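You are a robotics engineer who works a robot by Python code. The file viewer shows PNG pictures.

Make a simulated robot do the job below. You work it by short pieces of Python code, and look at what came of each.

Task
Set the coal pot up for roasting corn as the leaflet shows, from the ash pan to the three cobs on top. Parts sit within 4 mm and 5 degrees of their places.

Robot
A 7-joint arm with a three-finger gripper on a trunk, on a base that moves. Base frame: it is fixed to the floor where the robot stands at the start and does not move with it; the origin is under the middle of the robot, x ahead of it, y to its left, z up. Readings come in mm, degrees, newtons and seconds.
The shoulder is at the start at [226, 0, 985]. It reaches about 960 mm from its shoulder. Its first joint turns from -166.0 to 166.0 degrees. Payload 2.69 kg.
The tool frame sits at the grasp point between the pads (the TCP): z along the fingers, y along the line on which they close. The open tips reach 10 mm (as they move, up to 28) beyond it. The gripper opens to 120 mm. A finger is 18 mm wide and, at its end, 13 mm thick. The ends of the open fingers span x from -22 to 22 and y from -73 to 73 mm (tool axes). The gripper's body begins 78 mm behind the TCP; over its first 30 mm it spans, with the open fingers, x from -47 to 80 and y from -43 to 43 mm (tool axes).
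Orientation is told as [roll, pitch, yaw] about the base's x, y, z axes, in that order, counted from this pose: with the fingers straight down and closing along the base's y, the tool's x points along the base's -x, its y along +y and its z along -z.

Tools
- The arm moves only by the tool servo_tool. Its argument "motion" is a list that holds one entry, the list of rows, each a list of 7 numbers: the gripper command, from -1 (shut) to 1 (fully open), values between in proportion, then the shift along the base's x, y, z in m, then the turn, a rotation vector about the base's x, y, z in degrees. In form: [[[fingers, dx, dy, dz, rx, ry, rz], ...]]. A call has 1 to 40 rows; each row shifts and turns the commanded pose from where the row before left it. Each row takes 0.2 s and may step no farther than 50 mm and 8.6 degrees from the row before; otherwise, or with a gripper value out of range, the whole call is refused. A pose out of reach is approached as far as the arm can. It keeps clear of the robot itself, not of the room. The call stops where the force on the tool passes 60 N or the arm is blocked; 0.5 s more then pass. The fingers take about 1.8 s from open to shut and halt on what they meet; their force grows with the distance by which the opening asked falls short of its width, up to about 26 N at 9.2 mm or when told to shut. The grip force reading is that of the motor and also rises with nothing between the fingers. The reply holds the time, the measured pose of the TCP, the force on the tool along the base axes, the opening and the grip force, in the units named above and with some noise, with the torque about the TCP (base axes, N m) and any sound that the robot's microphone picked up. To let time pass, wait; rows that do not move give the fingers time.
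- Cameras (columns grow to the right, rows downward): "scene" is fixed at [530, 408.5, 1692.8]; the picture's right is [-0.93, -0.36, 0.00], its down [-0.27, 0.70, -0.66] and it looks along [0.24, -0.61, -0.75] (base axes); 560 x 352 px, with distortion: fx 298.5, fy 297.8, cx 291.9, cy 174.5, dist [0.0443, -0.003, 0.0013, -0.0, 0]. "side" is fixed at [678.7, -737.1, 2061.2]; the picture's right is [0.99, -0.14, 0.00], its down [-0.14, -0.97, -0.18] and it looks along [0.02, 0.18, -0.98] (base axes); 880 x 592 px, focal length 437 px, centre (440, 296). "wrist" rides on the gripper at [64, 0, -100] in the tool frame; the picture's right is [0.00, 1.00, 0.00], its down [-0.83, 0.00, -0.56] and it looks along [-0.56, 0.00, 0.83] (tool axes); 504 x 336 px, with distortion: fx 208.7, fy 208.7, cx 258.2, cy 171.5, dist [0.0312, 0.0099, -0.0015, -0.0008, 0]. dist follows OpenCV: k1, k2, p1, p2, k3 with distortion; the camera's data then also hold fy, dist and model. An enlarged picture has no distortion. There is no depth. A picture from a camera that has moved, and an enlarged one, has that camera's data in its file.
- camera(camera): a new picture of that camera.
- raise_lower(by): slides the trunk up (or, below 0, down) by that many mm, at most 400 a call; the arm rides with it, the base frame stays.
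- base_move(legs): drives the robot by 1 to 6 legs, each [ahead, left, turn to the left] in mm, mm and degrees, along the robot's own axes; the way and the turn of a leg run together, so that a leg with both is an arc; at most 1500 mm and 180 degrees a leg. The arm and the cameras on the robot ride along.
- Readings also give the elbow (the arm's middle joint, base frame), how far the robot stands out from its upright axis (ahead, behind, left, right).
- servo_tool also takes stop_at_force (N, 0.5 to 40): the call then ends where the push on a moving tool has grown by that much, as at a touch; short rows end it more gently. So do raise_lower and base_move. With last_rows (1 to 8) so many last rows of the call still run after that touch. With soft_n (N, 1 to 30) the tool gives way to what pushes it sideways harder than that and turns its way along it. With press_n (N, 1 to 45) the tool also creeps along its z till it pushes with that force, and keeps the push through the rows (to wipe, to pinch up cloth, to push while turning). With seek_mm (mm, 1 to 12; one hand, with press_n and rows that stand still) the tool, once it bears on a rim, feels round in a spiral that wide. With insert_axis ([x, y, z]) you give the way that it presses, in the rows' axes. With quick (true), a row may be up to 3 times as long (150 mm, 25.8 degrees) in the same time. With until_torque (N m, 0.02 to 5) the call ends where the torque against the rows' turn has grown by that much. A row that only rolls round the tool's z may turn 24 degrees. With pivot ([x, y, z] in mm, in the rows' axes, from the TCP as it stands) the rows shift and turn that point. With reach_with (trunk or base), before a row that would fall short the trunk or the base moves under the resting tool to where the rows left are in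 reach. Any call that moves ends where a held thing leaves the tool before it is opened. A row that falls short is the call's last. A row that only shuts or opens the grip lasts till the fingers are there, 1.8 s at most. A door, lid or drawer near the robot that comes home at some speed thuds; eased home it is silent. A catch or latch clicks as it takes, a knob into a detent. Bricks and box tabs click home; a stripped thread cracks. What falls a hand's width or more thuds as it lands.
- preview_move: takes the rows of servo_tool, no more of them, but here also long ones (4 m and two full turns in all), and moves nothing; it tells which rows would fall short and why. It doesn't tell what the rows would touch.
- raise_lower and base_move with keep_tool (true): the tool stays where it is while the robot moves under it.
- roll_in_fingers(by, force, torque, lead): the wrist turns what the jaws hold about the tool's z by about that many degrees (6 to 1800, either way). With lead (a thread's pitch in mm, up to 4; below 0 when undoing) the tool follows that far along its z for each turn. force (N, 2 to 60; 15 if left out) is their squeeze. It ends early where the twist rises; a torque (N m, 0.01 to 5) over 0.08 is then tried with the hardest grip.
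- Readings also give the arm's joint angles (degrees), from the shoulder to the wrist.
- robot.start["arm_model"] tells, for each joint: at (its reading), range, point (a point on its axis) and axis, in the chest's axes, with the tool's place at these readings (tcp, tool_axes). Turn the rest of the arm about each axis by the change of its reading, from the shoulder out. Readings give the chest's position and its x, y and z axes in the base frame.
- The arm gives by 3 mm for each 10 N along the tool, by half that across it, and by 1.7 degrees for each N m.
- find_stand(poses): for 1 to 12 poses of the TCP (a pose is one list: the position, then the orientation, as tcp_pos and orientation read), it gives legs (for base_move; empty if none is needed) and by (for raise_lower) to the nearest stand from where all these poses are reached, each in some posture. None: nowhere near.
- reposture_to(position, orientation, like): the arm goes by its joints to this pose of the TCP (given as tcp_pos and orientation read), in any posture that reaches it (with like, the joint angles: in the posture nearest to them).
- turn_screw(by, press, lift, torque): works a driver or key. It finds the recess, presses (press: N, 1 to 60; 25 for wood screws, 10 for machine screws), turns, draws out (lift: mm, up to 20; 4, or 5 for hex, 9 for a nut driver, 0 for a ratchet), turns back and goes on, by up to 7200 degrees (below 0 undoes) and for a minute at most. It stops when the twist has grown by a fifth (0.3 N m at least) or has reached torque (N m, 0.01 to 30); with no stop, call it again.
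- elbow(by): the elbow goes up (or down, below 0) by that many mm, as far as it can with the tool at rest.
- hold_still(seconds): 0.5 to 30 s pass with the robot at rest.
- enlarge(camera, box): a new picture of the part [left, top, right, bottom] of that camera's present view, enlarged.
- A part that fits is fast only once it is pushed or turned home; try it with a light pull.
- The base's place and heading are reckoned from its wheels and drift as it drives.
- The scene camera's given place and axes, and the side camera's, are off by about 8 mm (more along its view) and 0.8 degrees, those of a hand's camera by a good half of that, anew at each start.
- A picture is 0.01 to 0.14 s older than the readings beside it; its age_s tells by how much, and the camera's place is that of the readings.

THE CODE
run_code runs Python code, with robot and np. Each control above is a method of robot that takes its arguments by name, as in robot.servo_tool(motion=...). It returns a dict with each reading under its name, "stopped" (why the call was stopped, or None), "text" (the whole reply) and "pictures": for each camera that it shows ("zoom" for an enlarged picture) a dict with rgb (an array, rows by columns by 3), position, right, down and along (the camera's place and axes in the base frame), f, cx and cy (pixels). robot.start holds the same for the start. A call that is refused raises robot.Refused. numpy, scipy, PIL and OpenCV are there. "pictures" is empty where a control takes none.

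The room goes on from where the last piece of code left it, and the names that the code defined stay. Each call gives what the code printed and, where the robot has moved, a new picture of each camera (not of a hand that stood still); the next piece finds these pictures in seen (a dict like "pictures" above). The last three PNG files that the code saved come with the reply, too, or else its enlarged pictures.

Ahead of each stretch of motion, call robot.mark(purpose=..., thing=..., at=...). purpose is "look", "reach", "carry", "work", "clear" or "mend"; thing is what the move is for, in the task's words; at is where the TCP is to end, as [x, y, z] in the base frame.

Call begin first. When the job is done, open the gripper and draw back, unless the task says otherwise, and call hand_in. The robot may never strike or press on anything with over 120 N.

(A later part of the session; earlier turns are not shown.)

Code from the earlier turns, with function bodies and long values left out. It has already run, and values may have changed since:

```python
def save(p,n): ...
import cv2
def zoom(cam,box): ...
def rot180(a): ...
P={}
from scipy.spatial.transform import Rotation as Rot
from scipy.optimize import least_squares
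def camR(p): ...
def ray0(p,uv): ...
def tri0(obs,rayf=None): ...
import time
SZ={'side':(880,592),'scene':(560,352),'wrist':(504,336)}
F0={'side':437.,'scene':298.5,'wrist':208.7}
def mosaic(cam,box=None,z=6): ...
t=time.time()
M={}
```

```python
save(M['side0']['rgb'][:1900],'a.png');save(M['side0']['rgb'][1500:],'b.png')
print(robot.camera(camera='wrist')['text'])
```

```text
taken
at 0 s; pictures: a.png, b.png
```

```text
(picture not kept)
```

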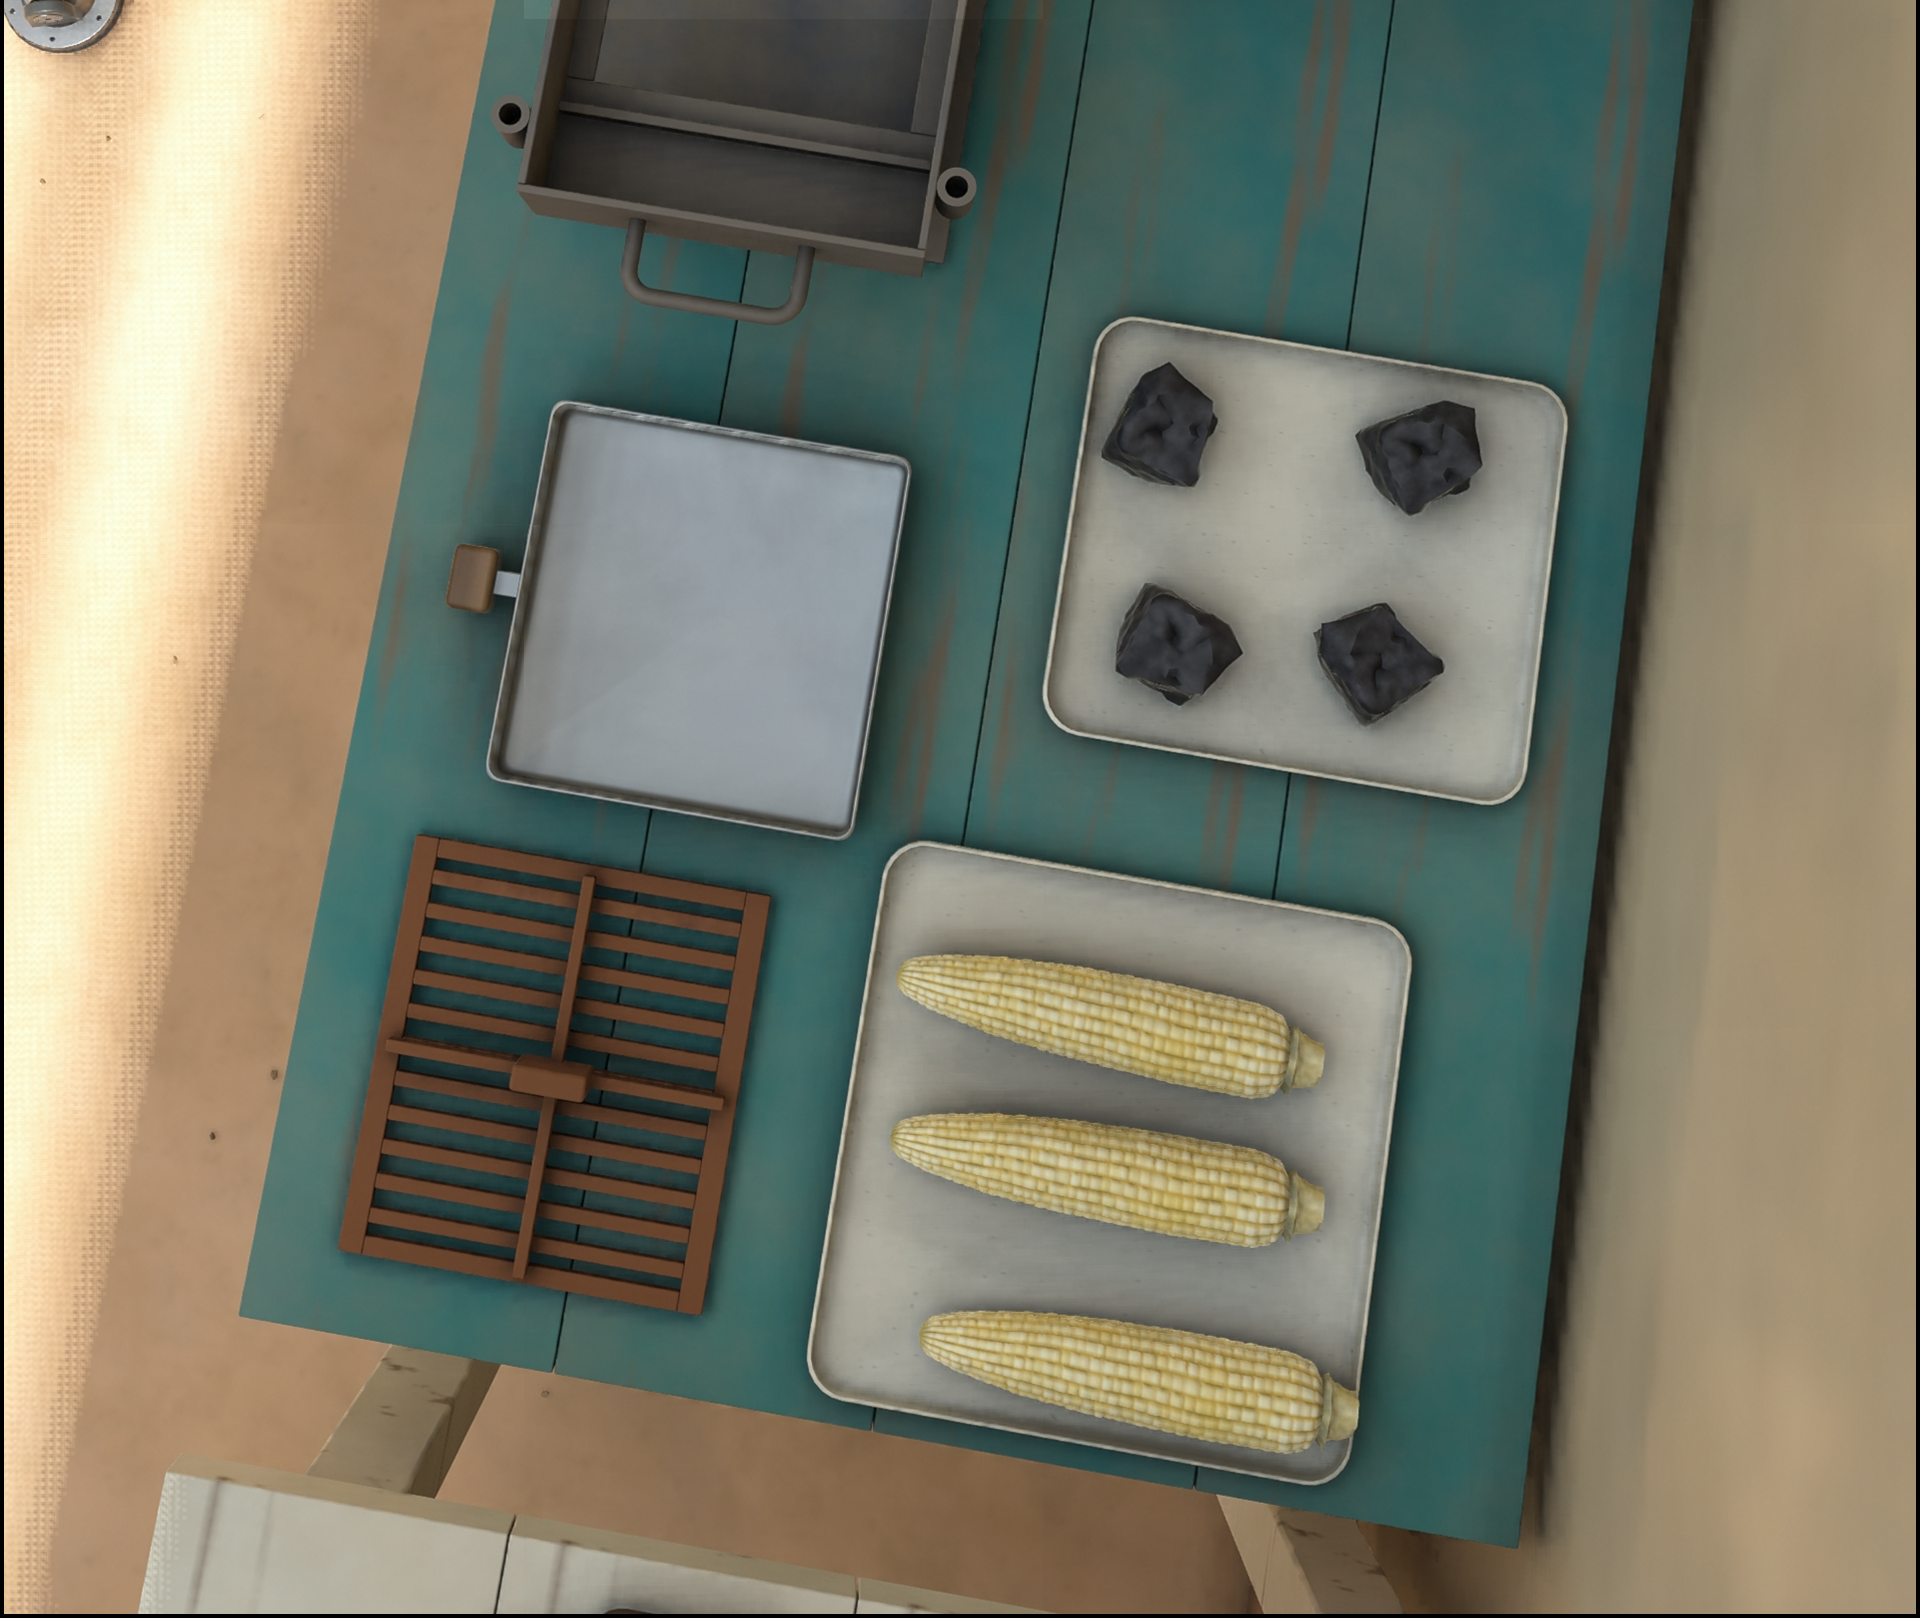

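```python
R0=np.diag([-1.,1.,-1.])
def Rtool(o): return Rot.from_euler('xyz',o,degrees=True).as_matrix()@R0
def ori(R): return Rot.from_matrix(R@R0.T).as_euler('xyz',degrees=True)
OBS=[]
def add(name,**kw):
    global OBS
    for k,uv in kw.items():
        OBS=[o for o in OBS if not(o[0]==name and o[1]==k)]
        if uv is not None: OBS.append((name,k,np.array(uv,float)))
add('TNL',side0=(723,337),scene0=(783,1695));add('TFL',side0=(1808,493),scene0=(74,1003))
add('TNR',side0=(239,2815),scene0=(1886,326));add('TFR',side0=(1518,3049),scene0=(1291,89))
add('TS2L',side0=(1260,415),scene0=(382,1306));add('TS3L',side0=(1532,454),scene0=(219,1145),w0=(1214,1073));add('TS1R',side0=(553,2872),scene0=(1719,261))
add('tNL',side0=(604,1125),w0=(374,532));add('tFL',side0=(1036.5,1192.5),scene0=(1063.5,607),w0=(413,943));add('tFR',side0=(956.5,1686),scene0=(1281,409.5));add('tNR',side0=(510,1613.5))
add('pFL',side0=(1028,1123),scene0=(1042,646),w0=(497,944));add('pFR',side0=(925,1758),scene0=(1321,392));add('pNL',side0=(638,1062));add('pNR',side0=(518,1692))
add('bFL',side0=(1023,1267),scene0=(1054,771),w0=(589,739));add('bNL',w0=(609,406));add('bFR',side0=(945,1763))
a=[(708,814),(758,820),(808,825),(858,832),(908,837),(958,843),(1008,849),(1058,855),(1108,861)]
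b=[(1113,1074),(1075,1048),(1038,1024),(1002,1000),(967,977),(932,954),(898,932),(864,910),(833,890)]
c=[(988,609),(972,659),(958,705),(945,747),(932,785),(921,821),(910,855),(900,886),(891,915)]
for i in range(9): add('rR%d'%i,side0=a[i],scene0=b[i],w0=c[i])
a=[(779,342),(827,346),(875,351),(923,356),(971,362),(1020,367),(1068,372),(1116,378),(1165,385)]
b=[(775,1494),(734,1459),(695,1426),(656,1394),(619,1362),(583,1331),(547,1301),(513,1272),(479,1244)]
for i in range(9): add('rL%d'%i,side0=a[i],scene0=b[i])
add('L1',side0=(1391,808),scene0=(653,698),w0=(829,1184));add('L2',side0=(1362,1071),scene0=(806,568),w0=(584,1151))
add('L3',side0=(1275,873),scene0=(726,810),w0=(861,1019));add('L4',side0=(1248,1116),scene0=(870,683),w0=(636,982))
add('LTL',side0=(1598,424),scene0=(336,688));add('LTR',side0=(1515,1309),scene0=(869,293))
add('gNL',side0=(417,2335),scene0=(1720,441));add('gNR',side0=(339,2749),scene0=(1822,321));add('gFR',side0=(702,2814),scene0=(1636,248));add('gFL',side0=(770,2396),scene0=(1529,354))
add('f1',side0=(274,2574),scene0=(1803,866),w0=(380,135));add('f2',side0=(213,2636),scene0=(1854,853),w0=(407,84));add('f3',side0=(175,2159),scene0=(1717,925))
CAL={'side':np.zeros(6),'scene':np.zeros(6),'wrist':np.zeros(6)}
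PER={}
def campose(k,CAL_=None,PER_=None):
    p=M[k] if isinstance(k,str) else k
    C=(CAL_ or CAL)[p['cam']].copy()
    R=camR(p);o=np.array(p['position'],float)
    o=o+R@C[:3];R=R@Rot.from_rotvec(C[3:],degrees=True).as_matrix()
    PER_=PER if PER_ is None else PER_
    if isinstance(k,str) and k in PER_:
        e=PER_[k];o=o+e[:3];R=Rot.from_rotvec(e[3:],degrees=True).as_matrix()@R
    return o,R
def proj(k,X,pose=None):
    p=M[k] if isinstance(k,str) else k
    o,R=pose or campose(k);Y=(np.asarray(X,float)-o)@R
    return np.stack([p['cx']+p['f']*Y[...,0]/Y[...,2],p['cy']+p['f']*Y[...,1]/Y[...,2]],-1)
def ray(k,uv):
    p=M[k] if isinstance(k,str) else k
    o,R=campose(k);d=R@np.array([(uv[0]-p['cx'])/p['f'],(uv[1]-p['cy'])/p['f'],1.]);return o,d/np.linalg.norm(d)
def onz(k,uv,z):
    o,d=ray(k,uv);return o+d*(z-o[2])/d[2]
def tri(**kw): return tri0(list(kw.items()),ray)
X={}
def BA(verbose=True):
    names=sorted({o[0] for o in OBS});groups={'T':725,'t':870,'p':875,'b':728,'g':732}
    for n in names:
        if n not in X:
            ob=[(o[1],o[2]) for o in OBS if o[0]==n]
            X[n]=tri0(ob,ray)[0] if len(ob)>1 else onz(*ob[0],groups[n[0]])
    cams=['side','scene','wrist'];gs=list(groups)
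    x0=np.concatenate([CAL[c] for c in cams]+[[groups[g] for g in gs]]+[X[n] for n in names])
    def un(x): return {c:x[6*i:6*i+6] for i,c in enumerate(cams)},dict(zip(gs,x[18:18+len(gs)])),{n:x[18+len(gs)+3*i:18+len(gs)+3*i+3] for i,n in enumerate(names)}
    def res(x):
        C,G,Y=un(x);ps={k:campose(k,C) for k in {o[1] for o in OBS}}
        r=[(proj(k,Y[n],ps[k])-uv)/1.2 for n,k,uv in OBS]
        r+= [C['side']/[6,6,10,.5,.5,.5],C['scene']/[6,6,10,.5,.5,.5],C['wrist']/[3,3,5,.3,.3,.3]]
        r.append([(Y[n][2]-G[n[0]])/0.3 for n in names if n[0] in G]);r.append([(Y[n][2]-2)/3 for n in names if n[0]=='f'])
        return np.concatenate(r)
    s=least_squares(res,x0,loss='soft_l1',f_scale=2,x_scale='jac')
    C,G,Y=un(s.x);CAL.update(C);X.update(Y)
    print({k:np.round(v,2).tolist() for k,v in C.items()},G)
    for n in names: print(n,X[n],[(k,np.round(proj(k,X[n])-uv,1).tolist()) for m,k,uv in OBS if m==n and np.linalg.norm(proj(k,X[n])-uv)>1.5])
BA()
```

```text
{'side': [-25.49, 28.76, 99.17, -0.81, -0.12, -0.02], 'scene': [51.18, -3.65, 119.03, -0.09, -0.42, 0.18], 'wrist': [7.69, 69.1, 0.74, 14.83, -7.86, -1.28]} {'T': np.float64(687.113648765123), 't': np.float64(883.6217921095957), 'p': np.float64(847.5164661463652), 'b': np.float64(693.6605665892017), 'g': np.float64(696.465697677107)}
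L1 [ 978.8 -203.2  837.6] [('side0', [-2.6, 1.8]), ('scene0', [-2.7, 14.5]), ('w0', [-2.2, 4.4])]
L2 [ 942.4 -330.7  852.8] [('side0', [2.2, -2.0]), ('scene0', [1.6, -8.3]), ('w0', [0.8, -9.5])]
L3 [ 937.6 -197.4  773. ] [('scene0', [2.0, 0.4]), ('w0', [2.6, 23.8])]
L4 [ 903.5 -317.2  773.2] [('side0', [-2.3, 1.7]), ('scene0', [-0.1, -1.8]), ('w0', [33.9, 2.8])]
LTL [1067.8  -91.8  941.7] [('scene0', [1.6, 0.6])]
LTR [ 961.2 -472.8  942.5] []
TFL [1274.3   15.3  687.3] [('scene0', [0.1, 2.0])]
TFR [  893.8 -1206.3   687.2] []
TNL [714.8 188.3 687. ] [('side0', [-2.1, -1.3]), ('scene0', [-0.8, -1.6])]
TNR [  332.  -1027.7   687.2] []
TS1R [  471.7 -1071.7   687.1] []
TS2L [994.1 102.1 687.1] []
TS3L [1133.4   57.9  687.1] [('side0', [0.5, 1.7]), ('scene0', [2.5, 0.6]), ('w0', [40.6, 121.0])]
bFL [ 795.7 -351.1  693.7] [('side0', [-2.4, 1.3]), ('scene0', [0.6, -1.6]), ('w0', [66.8, 29.0])]
bFR [ 722.  -593.1  693.7] []
bNL [ 565.4 -338.8  693.7] []
f1 [  200.9 -1022.3    -0.9] [('w0', [-1.2, -12.5])]
f2 [  152.5 -1058.5    -2.3] [('scene0', [-3.3, 1.5]), ('w0', [-61.8, -1.5])]
f3 [ 232.8 -725.8  282.8] [('side0', [5.1, 0.4]), ('scene0', [103.9, 1.9])]
gFL [ 597.8 -876.3  696.5] [('scene0', [-2.0, 1.0])]
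gFR [  542.6 -1053.9   696.4] [('scene0', [-1.3, -1.7])]
gNL [ 438.5 -825.8  696.4] []
gNR [  382.5 -1003.5   696.5] []
pFL [ 792.5 -333.2  847.7] [('side0', [2.3, 0.1]), ('scene0', [1.1, -18.1]), ('w0', [29.8, -45.4])]
pFR [ 705.3 -607.6  847.3] [('scene0', [0.2, -14.3])]
pNL [ 623.3 -280.5  847.5] []
pNR [ 536.6 -555.8  847.5] []
rL0 [739.4 128.  758.7] []
rL1 [763.4 121.4 760.2] []
rL2 [787.  114.9 760.6] []
rL3 [810.9 108.7 760.9] []
rL4 [834.5 101.9 761. ] []
rL5 [858.3  95.4 761.5] []
rL6 [882.   89.  761.9] []
rL7 [905.4  82.5 761.7] []
rL8 [929.5  75.9 760.6] []
rR0 [ 670.1 -121.4  759.9] [('side0', [-1.9, -0.2]), ('scene0', [-0.9, 3.9]), ('w0', [-18.0, 2.0])]
rR1 [ 694.8 -128.7  761.9] [('scene0', [-1.6, 1.6]), ('w0', [-14.4, -0.7])]
rR2 [ 718.9 -135.   762.8] [('scene0', [-2.2, 0.9]), ('w0', [-10.1, -2.6])]
rR3 [ 742.7 -141.9  762.7] [('scene0', [-2.0, 0.7]), ('w0', [-7.3, -3.4])]
rR4 [ 766.1 -148.3  763.1] [('scene0', [-2.1, 0.6]), ('w0', [-3.4, -1.8])]
rR5 [ 789.6 -155.   763. ] [('w0', [-1.7, -0.1])]
rR6 [ 812.9 -161.9  762.8] [('w0', [0.2, 1.9])]
rR7 [ 836.6 -168.7  762.8] [('side0', [-0.9, 1.4]), ('w0', [1.5, 6.4])]
rR8 [ 859.8 -175.3  762.2] [('side0', [-1.9, 2.3]), ('w0', [2.7, 10.3])]
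tFL [ 790.1 -363.6  883.4] [('side0', [4.7, -32.2]), ('scene0', [1.8, -56.9]), ('w0', [-0.3, -6.6])]
tFR [ 721.4 -583.8  883.4] [('side0', [1.0, -2.0]), ('scene0', [10.6, -59.4])]
tNL [ 606.2 -324.1  884.2] [('side0', [0.6, 4.4]), ('w0', [3.7, -0.8])]
tNR [ 541.  -528.6  883.6] []
at 0 s; pictures: none, as the robot has not moved
```

```python
add('f3',side0=None,scene0=None)
X.clear()
for c in CAL: CAL[c]=np.zeros(6)
def BA(verbose=True):
    names=sorted({o[0] for o in OBS});groups={'T':725,'t':870,'p':875,'b':728,'g':732}
    for n in names:
        if n not in X:
            ob=[(o[1],o[2]) for o in OBS if o[0]==n]
            X[n]=tri0(ob,ray)[0] if len(ob)>1 else onz(*ob[0],groups[n[0]])
    cams=['side','scene','wrist'];gs=list(groups)
    x0=np.concatenate([CAL[c] for c in cams]+[[groups[g] for g in gs]]+[X[n] for n in names])
    def un(x): return {c:x[6*i:6*i+6] for i,c in enumerate(cams)},dict(zip(gs,x[18:18+len(gs)])),{n:x[18+len(gs)+3*i:18+len(gs)+3*i+3] for i,n in enumerate(names)}
    def res(x):
        C,G,Y=un(x);ps={k:campose(k,C) for k in {o[1] for o in OBS}}
        r=[(proj(k,Y[n],ps[k])-uv)/1.2 for n,k,uv in OBS]
        r+= [C['side']/[6,6,10,.5,.5,.5],C['scene']/[6,6,10,.5,.5,.5],C['wrist']/[3,3,5,.3,.3,.3]]
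        r.append([(Y[n][2]-G[n[0]])/0.3 for n in names if n[0] in G]);r.append([(Y[n][2]-2)/3 for n in names if n[0]=='f'])
        return np.concatenate(r)
    s=least_squares(res,x0,method='lm')
    C,G,Y=un(s.x);CAL.update(C);X.update(Y)
    print({k:np.round(v,2).tolist() for k,v in C.items()},G)
    for n in names: print(n,X[n],[(k,np.round(proj(k,X[n])-uv,1).tolist()) for m,k,uv in OBS if m==n and np.linalg.norm(proj(k,X[n])-uv)>1.5])
BA()
```

```text
{'side': [-84.35, -63.79, 151.61, -3.03, 2.93, -2.68], 'scene': [111.2, -40.1, 137.88, -0.91, -3.76, -1.05], 'wrist': [3.52, 51.87, -22.14, 10.34, -7.22, -2.78]} {'T': np.float64(731.9145106437614), 't': np.float64(922.8731766134227), 'p': np.float64(913.2834282564595), 'b': np.float64(775.4948619597213), 'g': np.float64(751.7778852410617)}
L1 [ 942.1 -183.6  906.2] [('scene0', [0.6, 10.0]), ('w0', [-5.7, 5.3])]
L2 [ 912.6 -297.4  919.1] [('side0', [1.7, -2.7]), ('scene0', [1.9, -7.3]), ('w0', [3.1, -4.7])]
L3 [ 908.7 -179.7  834.9] [('side0', [-2.1, 5.5]), ('scene0', [4.1, 4.7]), ('w0', [4.1, 10.6])]
L4 [ 878.3 -293.   849. ] [('side0', [-5.8, 5.6]), ('scene0', [5.4, -14.8]), ('w0', [19.1, 6.6])]
LTL [1013.5  -76.9 1003.7] [('side0', [8.0, -4.5]), ('scene0', [10.5, 4.4])]
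LTR [ 930.4 -421.7 1005.9] []
TFL [1234.    35.8  733.5] [('side0', [10.6, 11.0]), ('scene0', [4.9, 21.1])]
TFR [  924.6 -1129.1   731.8] [('scene0', [0.4, -2.0])]
TNL [695.2 164.6 730.9] [('side0', [-9.9, -7.8]), ('scene0', [-4.8, -9.6])]
TNR [ 385.5 -967.9  732.3] [('side0', [4.2, 1.5]), ('scene0', [5.3, 6.9])]
TS1R [  516.7 -1006.6   732.1] [('side0', [4.2, 0.3]), ('scene0', [6.5, 4.5])]
TS2L [963.   99.9 732.5] [('side0', [7.0, 2.7]), ('scene0', [5.0, 7.3])]
TS3L [1090.7   61.7  730.3] [('side0', [-3.6, 22.6]), ('scene0', [25.7, 12.8]), ('w0', [31.2, 62.7])]
bFL [ 780.3 -333.8  775.5] [('side0', [-17.2, 11.7]), ('scene0', [13.1, -23.0]), ('w0', [35.4, 24.9])]
bFR [ 729.6 -549.5  775.5] []
bNL [ 576.8 -300.5  775.5] []
f1 [  287.9 -1012.7    13.4] [('side0', [5.7, 3.8]), ('scene0', [-16.7, 3.1]), ('w0', [0.3, -25.0])]
f2 [  234.9 -1054.1   -31.5] [('side0', [5.4, -3.5]), ('scene0', [-21.4, 26.1]), ('w0', [-39.6, -12.7])]
gFL [ 626.9 -815.4  752. ] [('scene0', [-1.0, 3.4])]
gFR [ 582.1 -983.5  751.5] [('side0', [1.8, -2.1]), ('scene0', [4.9, -4.7])]
gNL [ 478.  -773.1  752. ] [('scene0', [0.9, 3.1])]
gNR [ 432.5 -939.6  751.7] [('side0', [3.3, -1.2]), ('scene0', [6.1, -1.1])]
pFL [ 778.  -306.7  914.6] [('side0', [6.7, -2.6]), ('scene0', [-4.0, -22.4]), ('w0', [12.3, -23.2])]
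pFR [ 706.7 -554.7  912. ] [('side0', [-2.7, -5.9]), ('scene0', [0.4, -15.5])]
pNL [ 622.2 -269.4  913.3] []
pNR [ 553.3 -516.8  913.3] []
rL0 [718.  108.5 801.3] [('side0', [-3.6, 1.4]), ('scene0', [-3.5, -1.0])]
rL1 [740.5 103.6 804.1] [('side0', [-1.9, 0.7]), ('scene0', [-1.9, -0.5])]
rL2 [762.7  98.7 805.9] []
rL3 [785.   94.1 807.5] []
rL4 [807.1  89.  809.1] [('side0', [2.0, -0.8]), ('scene0', [2.1, 0.7])]
rL5 [829.3  84.  810.8] [('side0', [2.4, -1.0]), ('scene0', [2.5, 0.8])]
rL6 [851.4  79.4 812.4] [('side0', [3.5, -1.5]), ('scene0', [3.7, 1.2])]
rL7 [873.3  74.5 813.5] [('side0', [4.1, -1.9]), ('scene0', [4.4, 1.5])]
rL8 [895.8  69.7 813.6] [('side0', [4.7, -2.2]), ('scene0', [5.2, 1.8])]
rR0 [ 662.7 -118.9  813. ] [('side0', [-5.8, -5.3]), ('scene0', [-13.7, 14.3]), ('w0', [-22.5, -0.8])]
rR1 [ 685.3 -125.   816.2] [('side0', [-3.6, -5.0]), ('scene0', [-12.6, 10.8]), ('w0', [-19.0, -3.5])]
rR2 [ 707.5 -130.4  818.9] [('side0', [-2.3, -4.6]), ('scene0', [-11.4, 7.7]), ('w0', [-15.7, -5.0])]
rR3 [ 729.6 -136.2  820.5] [('side0', [-1.4, -4.2]), ('scene0', [-9.9, 5.7]), ('w0', [-13.2, -5.5])]
rR4 [ 751.  -141.6  822.4] [('side0', [-1.7, -2.9]), ('scene0', [-8.1, 3.8]), ('w0', [-9.8, -4.2])]
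rR5 [ 772.7 -147.   823.5] [('side0', [-1.6, -2.0]), ('scene0', [-6.1, 3.1]), ('w0', [-7.5, -2.7])]
rR6 [ 794.4 -152.4  824.4] [('side0', [-1.7, -0.8]), ('scene0', [-4.3, 2.1]), ('w0', [-4.8, -1.1])]
rR7 [ 816.1 -157.6  824.8] [('side0', [-1.8, 0.7]), ('scene0', [-1.9, 2.3]), ('w0', [-2.4, 1.7])]
rR8 [ 837.4 -162.7  824.6] [('side0', [-3.0, 2.4]), ('scene0', [-1.4, 1.8]), ('w0', [-0.1, 4.0])]
tFL [ 775.6 -337.1  923.5] [('side0', [3.6, -4.9]), ('scene0', [1.8, -32.3]), ('w0', [16.3, -18.4])]
tFR [ 721.1 -527.4  920.9] [('side0', [-2.7, -9.5]), ('scene0', [2.8, -22.6])]
tNL [ 604.1 -301.1  924.2] [('side0', [-5.3, 8.4]), ('w0', [7.4, 3.0])]
tNR [ 553.4 -487.5  922.9] []
at 0 s; pictures: none, as the robot has not moved
```

```python
X.clear()
for c in CAL: CAL[c]=np.zeros(6)
for n in ['TNL','TFL','TNR','TFR','TS3L','tFL','tFR','pFL','bFL','rR0','rR8','L1','L4','f1','f2','gNL']:
    ob={o[1]:o[2] for o in OBS if o[0]==n}
    print(n,[ (a[:2]+b[:2],)+tri(**{a:ob[a],b:ob[b]}) for a,b in [('side0','scene0'),('side0','w0'),('scene0','w0')] if a in ob and b in ob])
for k in M: print({a:np.round(b,4).tolist() if a!='cam' else b for a,b in M[k].items() if a!='rgb'})
```

```text
TNL [('sisc', array([745.5, 272.1, 719.7]), [7.3, 7.3])]
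TFL [('sisc', array([1339.2,   86.4,  719.7]), [8.0, 8.0])]
TNR [('sisc', array([  339.3, -1016. ,   726. ]), [9.5, 9.5])]
TFR [('sisc', array([  929.7, -1202.2,   728.4]), [6.4, 6.4])]
TS3L [('sisc', array([1190.2,  133. ,  719.5]), [7.3, 7.3]), ('siw0', array([1197.3,  135.4,  719.1]), [1.7, 1.7]), ('scw0', array([1179.9,  131.6,  725.9]), [2.8, 2.8])]
tFL [('sisc', array([ 826.8, -316. ,  875.6]), [5.4, 5.4]), ('siw0', array([ 827.1, -320.3,  880.1]), [5.7, 5.7]), ('scw0', array([ 820.5, -318.4,  878.4]), [3.7, 3.7])]
tFR [('sisc', array([ 753.8, -545.8,  877.8]), [5.7, 5.7])]
pFL [('sisc', array([ 827.7, -280.8,  874.8]), [5.8, 5.8]), ('siw0', array([ 829.4, -284.2,  877.9]), [4.9, 4.9]), ('scw0', array([ 820.8, -281.3,  878.7]), [2.8, 2.8])]
bFL [('sisc', array([ 831.4, -302.4,  723.8]), [6.9, 6.9]), ('siw0', array([ 833.1, -304.8,  723.3]), [6.4, 6.4]), ('scw0', array([ 824.9, -304.7,  724.1]), [1.8, 1.8])]
rR0 [('sisc', array([698.2, -59.5, 796.8]), [6.3, 6.3]), ('siw0', array([701.3, -57.7, 788.1]), [4.8, 4.8]), ('scw0', array([692.2, -60.7, 796.3]), [0.3, 0.3])]
rR8 [('sisc', array([ 899.9, -115.5,  797.2]), [6.6, 6.6]), ('siw0', array([ 904.6, -116.2,  795.9]), [3.6, 3.6]), ('scw0', array([ 892.7, -115.9,  800.8]), [2.1, 2.1])]
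L1 [('sisc', array([1025.2, -150.7,  884.8]), [5.6, 5.6]), ('siw0', array([1028.8, -152. ,  888.1]), [2.0, 2.0]), ('scw0', array([1016.8, -149.6,  890.5]), [2.5, 2.5])]
L4 [('sisc', array([ 946.3, -267. ,  807.1]), [6.6, 6.6]), ('siw0', array([ 948.2, -271.2,  812.6]), [5.1, 5.1]), ('scw0', array([ 938.2, -268.1,  812.6]), [4.3, 4.3])]
f1 [('sisc', array([ 201.9, -999.6,   13.2]), [13.3, 13.3]), ('siw0', array([ 368.2, -923.4,  -83.8]), [189.2, 189.2]), ('scw0', array([ 483.5,  133.6, 1396. ]), [25.4, 25.4])]
f2 [('sisc', array([  151.5, -1036.9,    15.6]), [14.9, 14.9]), ('siw0', array([ 298.2, -969.2, -226.2]), [208.8, 208.8]), ('scw0', array([ 485.3,  127.9, 1401.6]), [34.5, 34.5])]
gNL [('sisc', array([ 451.4, -805.4,  731.4]), [7.5, 7.5])]
{'position': [678.7, -737.1, 2061.2], 'right': [0.9903, -0.1387, 0.0], 'down': [-0.1364, -0.9742, -0.1795], 'along': [0.0249, 0.1778, -0.9838], 'f': 2622.0, 'cx': 840.0, 'cy': 1655.0, 'cam': 'side'}
{'position': [530.0, 408.5, 1692.8], 'right': [-0.9336, -0.3583, 0.0], 'down': [-0.2696, 0.7025, -0.6587], 'along': [0.236, -0.615, -0.7524], 'f': 1791.0, 'cx': 1083.0, 'cy': 685.0, 'cam': 'scene'}
{'position': [505.4, -57.3, 1127.0], 'right': [-0.0048, 1.0, -0.001], 'down': [0.8316, 0.0046, 0.5555], 'along': [0.5555, 0.0019, -0.8316], 'f': 834.8, 'cx': 997.0, 'cy': 671.0, 'cam': 'wrist'}
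at 0 s; pictures: none, as the robot has not moved
```

```python
add('f1',w0=None);add('f2',w0=None)
print(tri(side0=(108,1638),w0=(380,135)),tri(side0=(43,1681),w0=(407,84)),tri(side0=(175,2159),w0=(195,150)),onz('scene0',(1717,925),0),onz('scene0',(1565,1200),0),onz('side0',(175,2159),0))
print([onz('w0',u,0) for u in [(1383,475),(1421,533),(1546,351),(980,73),(990,120)]],[onz('scene0',u,0) for u in [(541,1580),(631,1646)]],[onz('side0',u,0) for u in [(1294,342),(1477,403),(565,160),(267,651),(320,932)]])
BA()
```

```text
(array([ 420.3, -391.7,  657.5]), [101.8, 101.8]) (array([ 386.8, -399.3,  620.6]), [115.3, 115.3]) (array([ 410.2, -657.6,  469.6]), [128.9, 128.9]) [ 267.  -895.7    0. ] [ 363.2 -507.1    0. ] [ 167.6 -685.1    0. ]
[array([924.6, 485.1,   0. ]), array([1012.3,  563.6,    0. ]), array([757.2, 652. ,   0. ]), array([468.6, -77.3,   0. ]), array([511.7, -66.3,   0. ])] [array([1130.7,  165.1,    0. ]), array([1030.5,  182.5,    0. ])] [array([1289.1,  742.5,    0. ]), array([1437.6,  661.4,    0. ]), array([ 675.9, 1011.7,    0. ]), array([364.9, 572. ,   0. ]), array([383.3, 308.5,   0. ])]
{'side': [-2.98, -5.66, -9.03, -0.42, -0.49, 0.17], 'scene': [4.4, -2.9, -0.52, -0.06, -0.14, 0.2], 'wrist': [-0.47, 0.36, 5.53, 0.13, 0.08, 0.04]} {'T': np.float64(722.7038107623817), 't': np.float64(878.8560032557831), 'p': np.float64(877.4450239623476), 'b': np.float64(725.0068171915699), 'g': np.float64(730.8228031811492)}
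L1 [1017.5 -151.5  887.7] []
L2 [ 980.9 -281.7  887.6] []
L3 [ 975.  -140.3  811.1] []
L4 [ 938.4 -268.8  811.3] [('scene0', [-0.3, -2.6]), ('w0', [2.1, -0.5])]
LTL [1114.8  -29.5  988.9] []
LTR [1000.2 -436.1  988.8] []
TFL [1330.6   83.5  722.7] []
TFR [  922.9 -1211.3   722.7] []
TNL [738.1 270.1 722.8] []
TNR [  328.3 -1022.4   722.7] []
TS1R [  476.6 -1069.1   722.7] []
TS2L [1034.   177.3  722.7] []
TS3L [1182.   130.1  722.7] []
bFL [ 823.7 -303.2  725. ] []
bFR [ 743.2 -561.8  725. ] []
bNL [ 623.7 -240.2  725. ] []
f1 [  186.5 -1009.8     1.5] []
f2 [  135.6 -1047.9     2.4] []
gFL [ 610.6 -862.7  730.9] []
gFR [  551.7 -1050.9   730.8] [('scene0', [-1.1, -1.3])]
gNL [ 441.5 -808.9  730.8] [('scene0', [1.6, -0.4])]
gNR [ 381.7 -997.4  730.9] []
pFL [ 820.3 -281.3  877.5] []
pFR [ 726.6 -577.6  877.4] []
pNL [ 639.3 -223.8  877.4] []
pNR [ 545.5 -520.7  877.4] []
rL0 [764.1 205.8 799.7] []
rL1 [789.5 198.7 801. ] []
rL2 [814.7 191.8 801.2] []
rL3 [840.  185.  801.3] []
rL4 [865.1 177.8 801.3] []
rL5 [890.3 170.7 801.5] []
rL6 [915.5 163.9 801.7] []
rL7 [940.4 156.8 801.3] []
rL8 [966.  149.8 800. ] []
rR0 [690.5 -60.6 800.1] []
rR1 [716. -68. 801.] []
rR2 [741.4 -74.8 801.6] []
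rR3 [766.7 -82.  801.5] []
rR4 [791.7 -89.  801.6] []
rR5 [816.9 -95.9 801.4] []
rR6 [ 842.1 -102.9  801.3] []
rR7 [ 867.4 -109.9  800.8] []
rR8 [ 892.2 -116.7  800.2] []
tFL [ 818.8 -317.1  878.8] []
tFR [ 746.2 -546.9  878.9] []
tNL [ 619.1 -253.7  878.8] []
tNR [ 546.3 -483.8  878.9] []
at 0 s; pictures: none, as the robot has not moved
```

```python
def Rz(a): return Rot.from_euler('z',a,degrees=True).as_matrix()
def potframe():
    global PO,PA,PR,ZT
    T=np.array([X[n] for n in ['tNL','tFL','tFR','tNR']]);ZT=X['TNR'][2]
    PO=T.mean(0);PO[2]=ZT
    d=(T[1]-T[0]+T[2]-T[3]);e=(T[0]-T[3]+T[1]-T[2])
    PA=np.degrees(np.arctan2(d[1]-e[0],d[0]+e[1]));PR=Rz(PA);print(PO,PA)
potframe()
def toP(x): return (np.asarray(x)-PO)@PR
def frP(x): return np.asarray(x,float)@PR.T+PO
def crop(k,box,s=3,gain=1.0,grid=50,marks=None):
    p=M[k] if isinstance(k,str) else k
    x0,y0,x1,y1=[int(round(b)) for b in box]
    A=np.array([[s,0,(-x0+0.5)*s-0.5],[0,s,(-y0+0.5)*s-0.5]],float)
    im=cv2.warpAffine(p['rgb'],A,(int((x1-x0)*s),int((y1-y0)*s)),flags=cv2.INTER_CUBIC)
    im=np.clip(255*(im/255.)**(1/gain),0,255).astype(np.uint8)
    for x in range((x0//grid+1)*grid,x1,grid):
        cv2.line(im,(int((x-x0)*s),0),(int((x-x0)*s),8),(255,255,0),1);cv2.putText(im,str(x),(int((x-x0)*s)-14,20),0,0.4,(255,255,0),1)
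    for y in range((y0//grid+1)*grid,y1,grid):
        cv2.line(im,(0,int((y-y0)*s)),(8,int((y-y0)*s)),(255,255,0),1);cv2.putText(im,str(y),(10,int((y-y0)*s)+4),0,0.4,(255,255,0),1)
    for m in (marks or []):
        m=np.atleast_2d(m);q=((proj(k,m)-[x0,y0])*s-0.5)*16
        if len(m)==1: cv2.circle(im,tuple(int(v) for v in q[0]),48,(255,0,0),1,cv2.LINE_AA,4)
        else: cv2.polylines(im,[q.astype(np.int32)],False,(255,0,0),1,cv2.LINE_AA,4)
    return im
for n in X:
    if n[0] in 'TLbgpt' or n in('rR0','rR8','rL0','rL8'): print(n,toP(X[n]))
save(crop('scene0',[1030,380,1430,880],3,1.6),'a.png')
save(crop('scene0',[1400,230,1850,600],3,1.3),'b.png')
save(crop('w0',[0,200,660,800],2,1.4),'c.png')
```

```text
[ 682.6 -400.4  722.7] -17.547836238447193
L1 [244.3 338.2 165. ]
L2 [248.7 203.  164.9]
L3 [200.4 336.1  88.4]
L4 [204.2 202.5  88.6]
LTL [300.3 483.9 266.1]
LTR [313.6  61.7 266.1]
TFL [472.  656.7   0. ]
TFR [ 473.7 -700.7    0. ]
TNL [-149.2  656.     0. ]
TNR [-150.3 -699.9    0. ]
TS1R [   5.2 -699.7   -0. ]
TS2L [160.9 656.7  -0.1]
TS3L [316.2 656.4  -0. ]
bFL [105.3 135.1   2.3]
bFR [ 106.5 -135.7    2.3]
bNL [-104.5  135.     2.3]
gFL [  70.8 -462.5    8.2]
gFR [  71.3 -659.8    8.1]
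gNL [-106.7 -462.2    8.1]
gNR [-106.8 -660.     8.2]
pFL [ 95.4 155.  154.8]
pFR [  95.4 -155.7  154.7]
pNL [-94.5 155.3 154.7]
pNR [ -94.5 -156.1  154.7]
rL0 [-105.   602.5   77. ]
rL8 [104.4 610.   77.2]
rR0 [-94.9 326.3  77.4]
rR8 [114.3 333.7  77.5]
tFL [104.7 120.5 156.1]
tFR [ 104.8 -120.5  156.2]
tNL [-104.8  120.7  156.1]
tNR [-104.8 -120.7  156.1]
at 0 s; pictures: a.png, b.png, c.png
```

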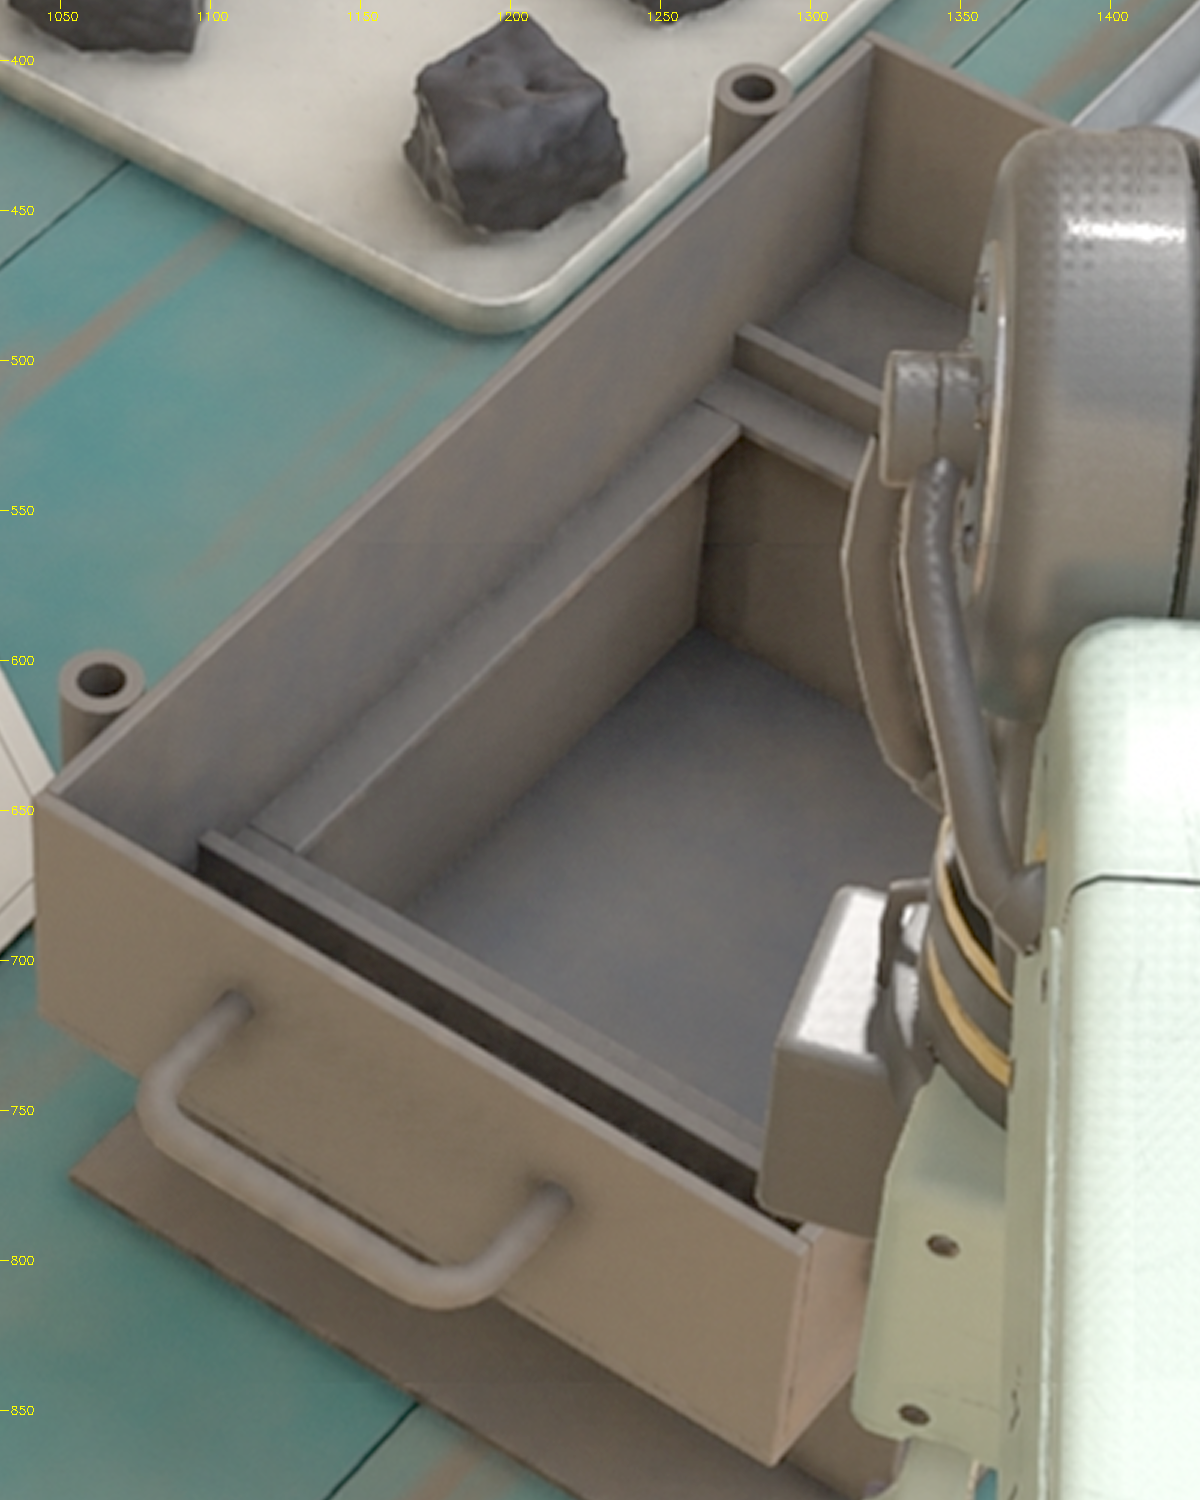

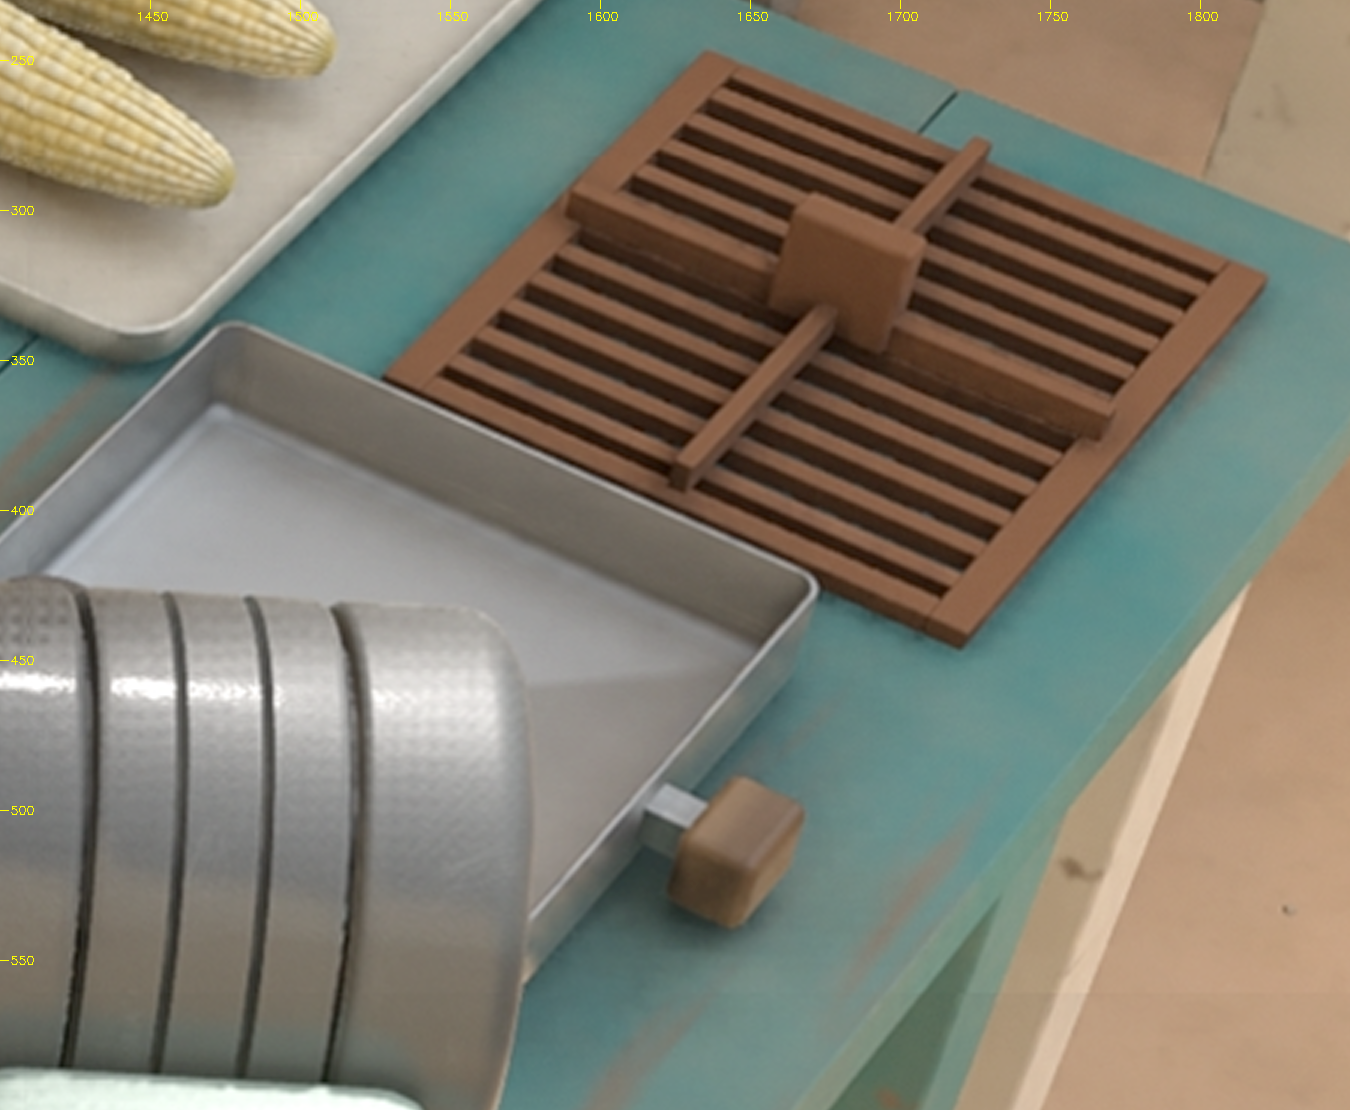

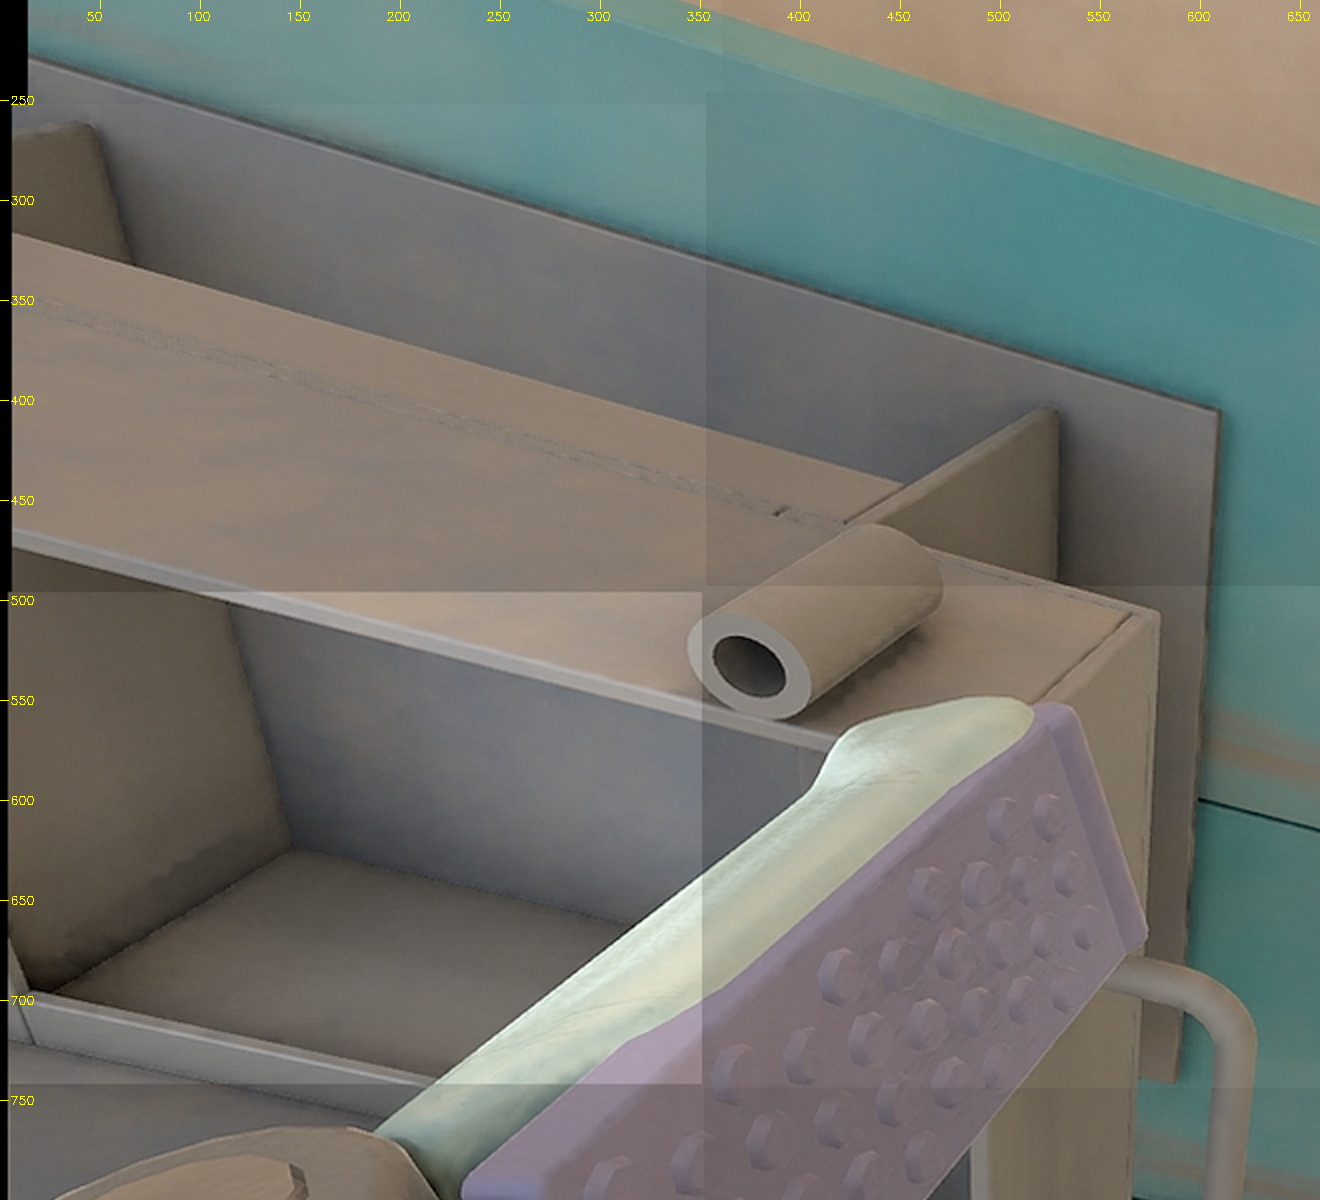

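```python
def onP(k,uv,ax,val):
    o,d=ray(k,uv);o=toP(o);d=d@PR
    return o+d*(val-o[ax])/d[ax]
def triP(**kw):
    x,e=tri(**kw);return toP(x),e
A=lambda x,y:(1030+x/3,380+y/3);B=lambda x,y:(1400+x/3,230+y/3);C=lambda x,y:(x/2,200+y/2)
print('slot top L',onP('w0',C(905,486),0,-94.5),'slot top R',onP('w0',C(15,232),0,-94.5))
print('wall L bottom inner',onP('w0',C(1040,407),2,3),'outer',onP('w0',C(1058,411),2,3),'wall R bottom inner',onP('w0',C(92,124),2,3))
print('back corner R',onP('w0',C(295,847),2,3),onP('scene0',A(697,628),2,3))
print('ledge corner FR',triP(scene0=A(742,427),side0=(912,1631)),'ledge FL',triP(scene0=A(297,852),side0=(966,1298)))
print('rib R top',onP('scene0',A(737,333),0,91.5),onP('scene0',A(750,322),0,91.5),'bottom',onP('scene0',A(736,368),0,91.5))
print('rib L top',onP('scene0',A(202,840),0,91.5),onP('scene0',A(215,829),0,91.5))
print('pocket corner',onP('scene0',A(855,253),0,91.5),'inner top',onP('scene0',A(873,45),2,154.7))
print('pan rim',triP(scene0=B(230,322),side0=(848,2336)),triP(scene0=B(818,582),side0=(489,2276)))
print('knob top',triP(scene0=B(738,778),side0=(490,2112)),triP(scene0=B(803,808),side0=(448,2105)),triP(scene0=B(748,872),side0=(458,2046)))
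print('stem',triP(scene0=B(668,784),side0=(517,2098)),triP(scene0=B(645,810),side0=(520,2074)))
print('grate knob',triP(scene0=B(808,194),side0=(583,2602)),triP(scene0=B(925,238),side0=(511,2590)),'rib',triP(scene0=B(975,137),side0=(524,2778)),triP(scene0=B(690,470),side0=(583,2377)))
save(crop('side0',[430,1880,930,2360],2.5,1.2),'a.png')
save(crop('scene0',[90,860,480,1120],3,1.2),'b.png')
save(crop('side0',[1380,410,1830,1270],2,1.3),'c.png')
```

```text
slot top L [-94.5  96.2  63.1] slot top R [-94.5 -62.5  62.4]
wall L bottom inner [-93.1  95.3   3. ] outer [-93.4  99.3   3. ] wall R bottom inner [-93.9 -99.2   3. ]
back corner R [ 95.1 -99.    3. ] [ 92.1 -98.1   3. ]
ledge corner FR (array([ 79. , -86.3,  89.2]), [0.6, 0.6]) ledge FL (array([79.2, 85.5, 88.6]), [0.1, 0.1])
rib R top [  91.5 -101.8  100.9] [  91.5 -107.3  100.4] bottom [  91.5 -103.    88.6]
rib L top [ 91.5 104.  100.3] [91.5 99.4 99.9]
pocket corner [  91.5 -154.2   89.3] inner top [  92.9 -152.9  154.7]
pan rim (array([ 103.9, -425.5,   33.4]), [0.2, 0.2]) (array([ -74.3, -426.6,   32.5]), [0.3, 0.3])
knob top (array([ -90.3, -349.2,   27.3]), [1.3, 1.3]) (array([-110.1, -348.8,   28.3]), [0.1, 0.1]) (array([-110.3, -319.2,   27.9]), [0.6, 0.6])
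stem (array([ -77.4, -339.8,   24.5]), [0.0, 0.0]) (array([ -77.7, -327.8,   24.3]), [0.5, 0.5])
grate knob (array([  -0. , -566.9,   42. ]), [0.2, 0.2]) (array([ -35.1, -567.2,   42.9]), [0.1, 0.1]) rib (array([ -15.5, -655.7,   17.7]), [0.3, 0.3]) (array([ -20.7, -467.5,   16.8]), [0.5, 0.5])
at 0 s; pictures: a.png, b.png, c.png
```

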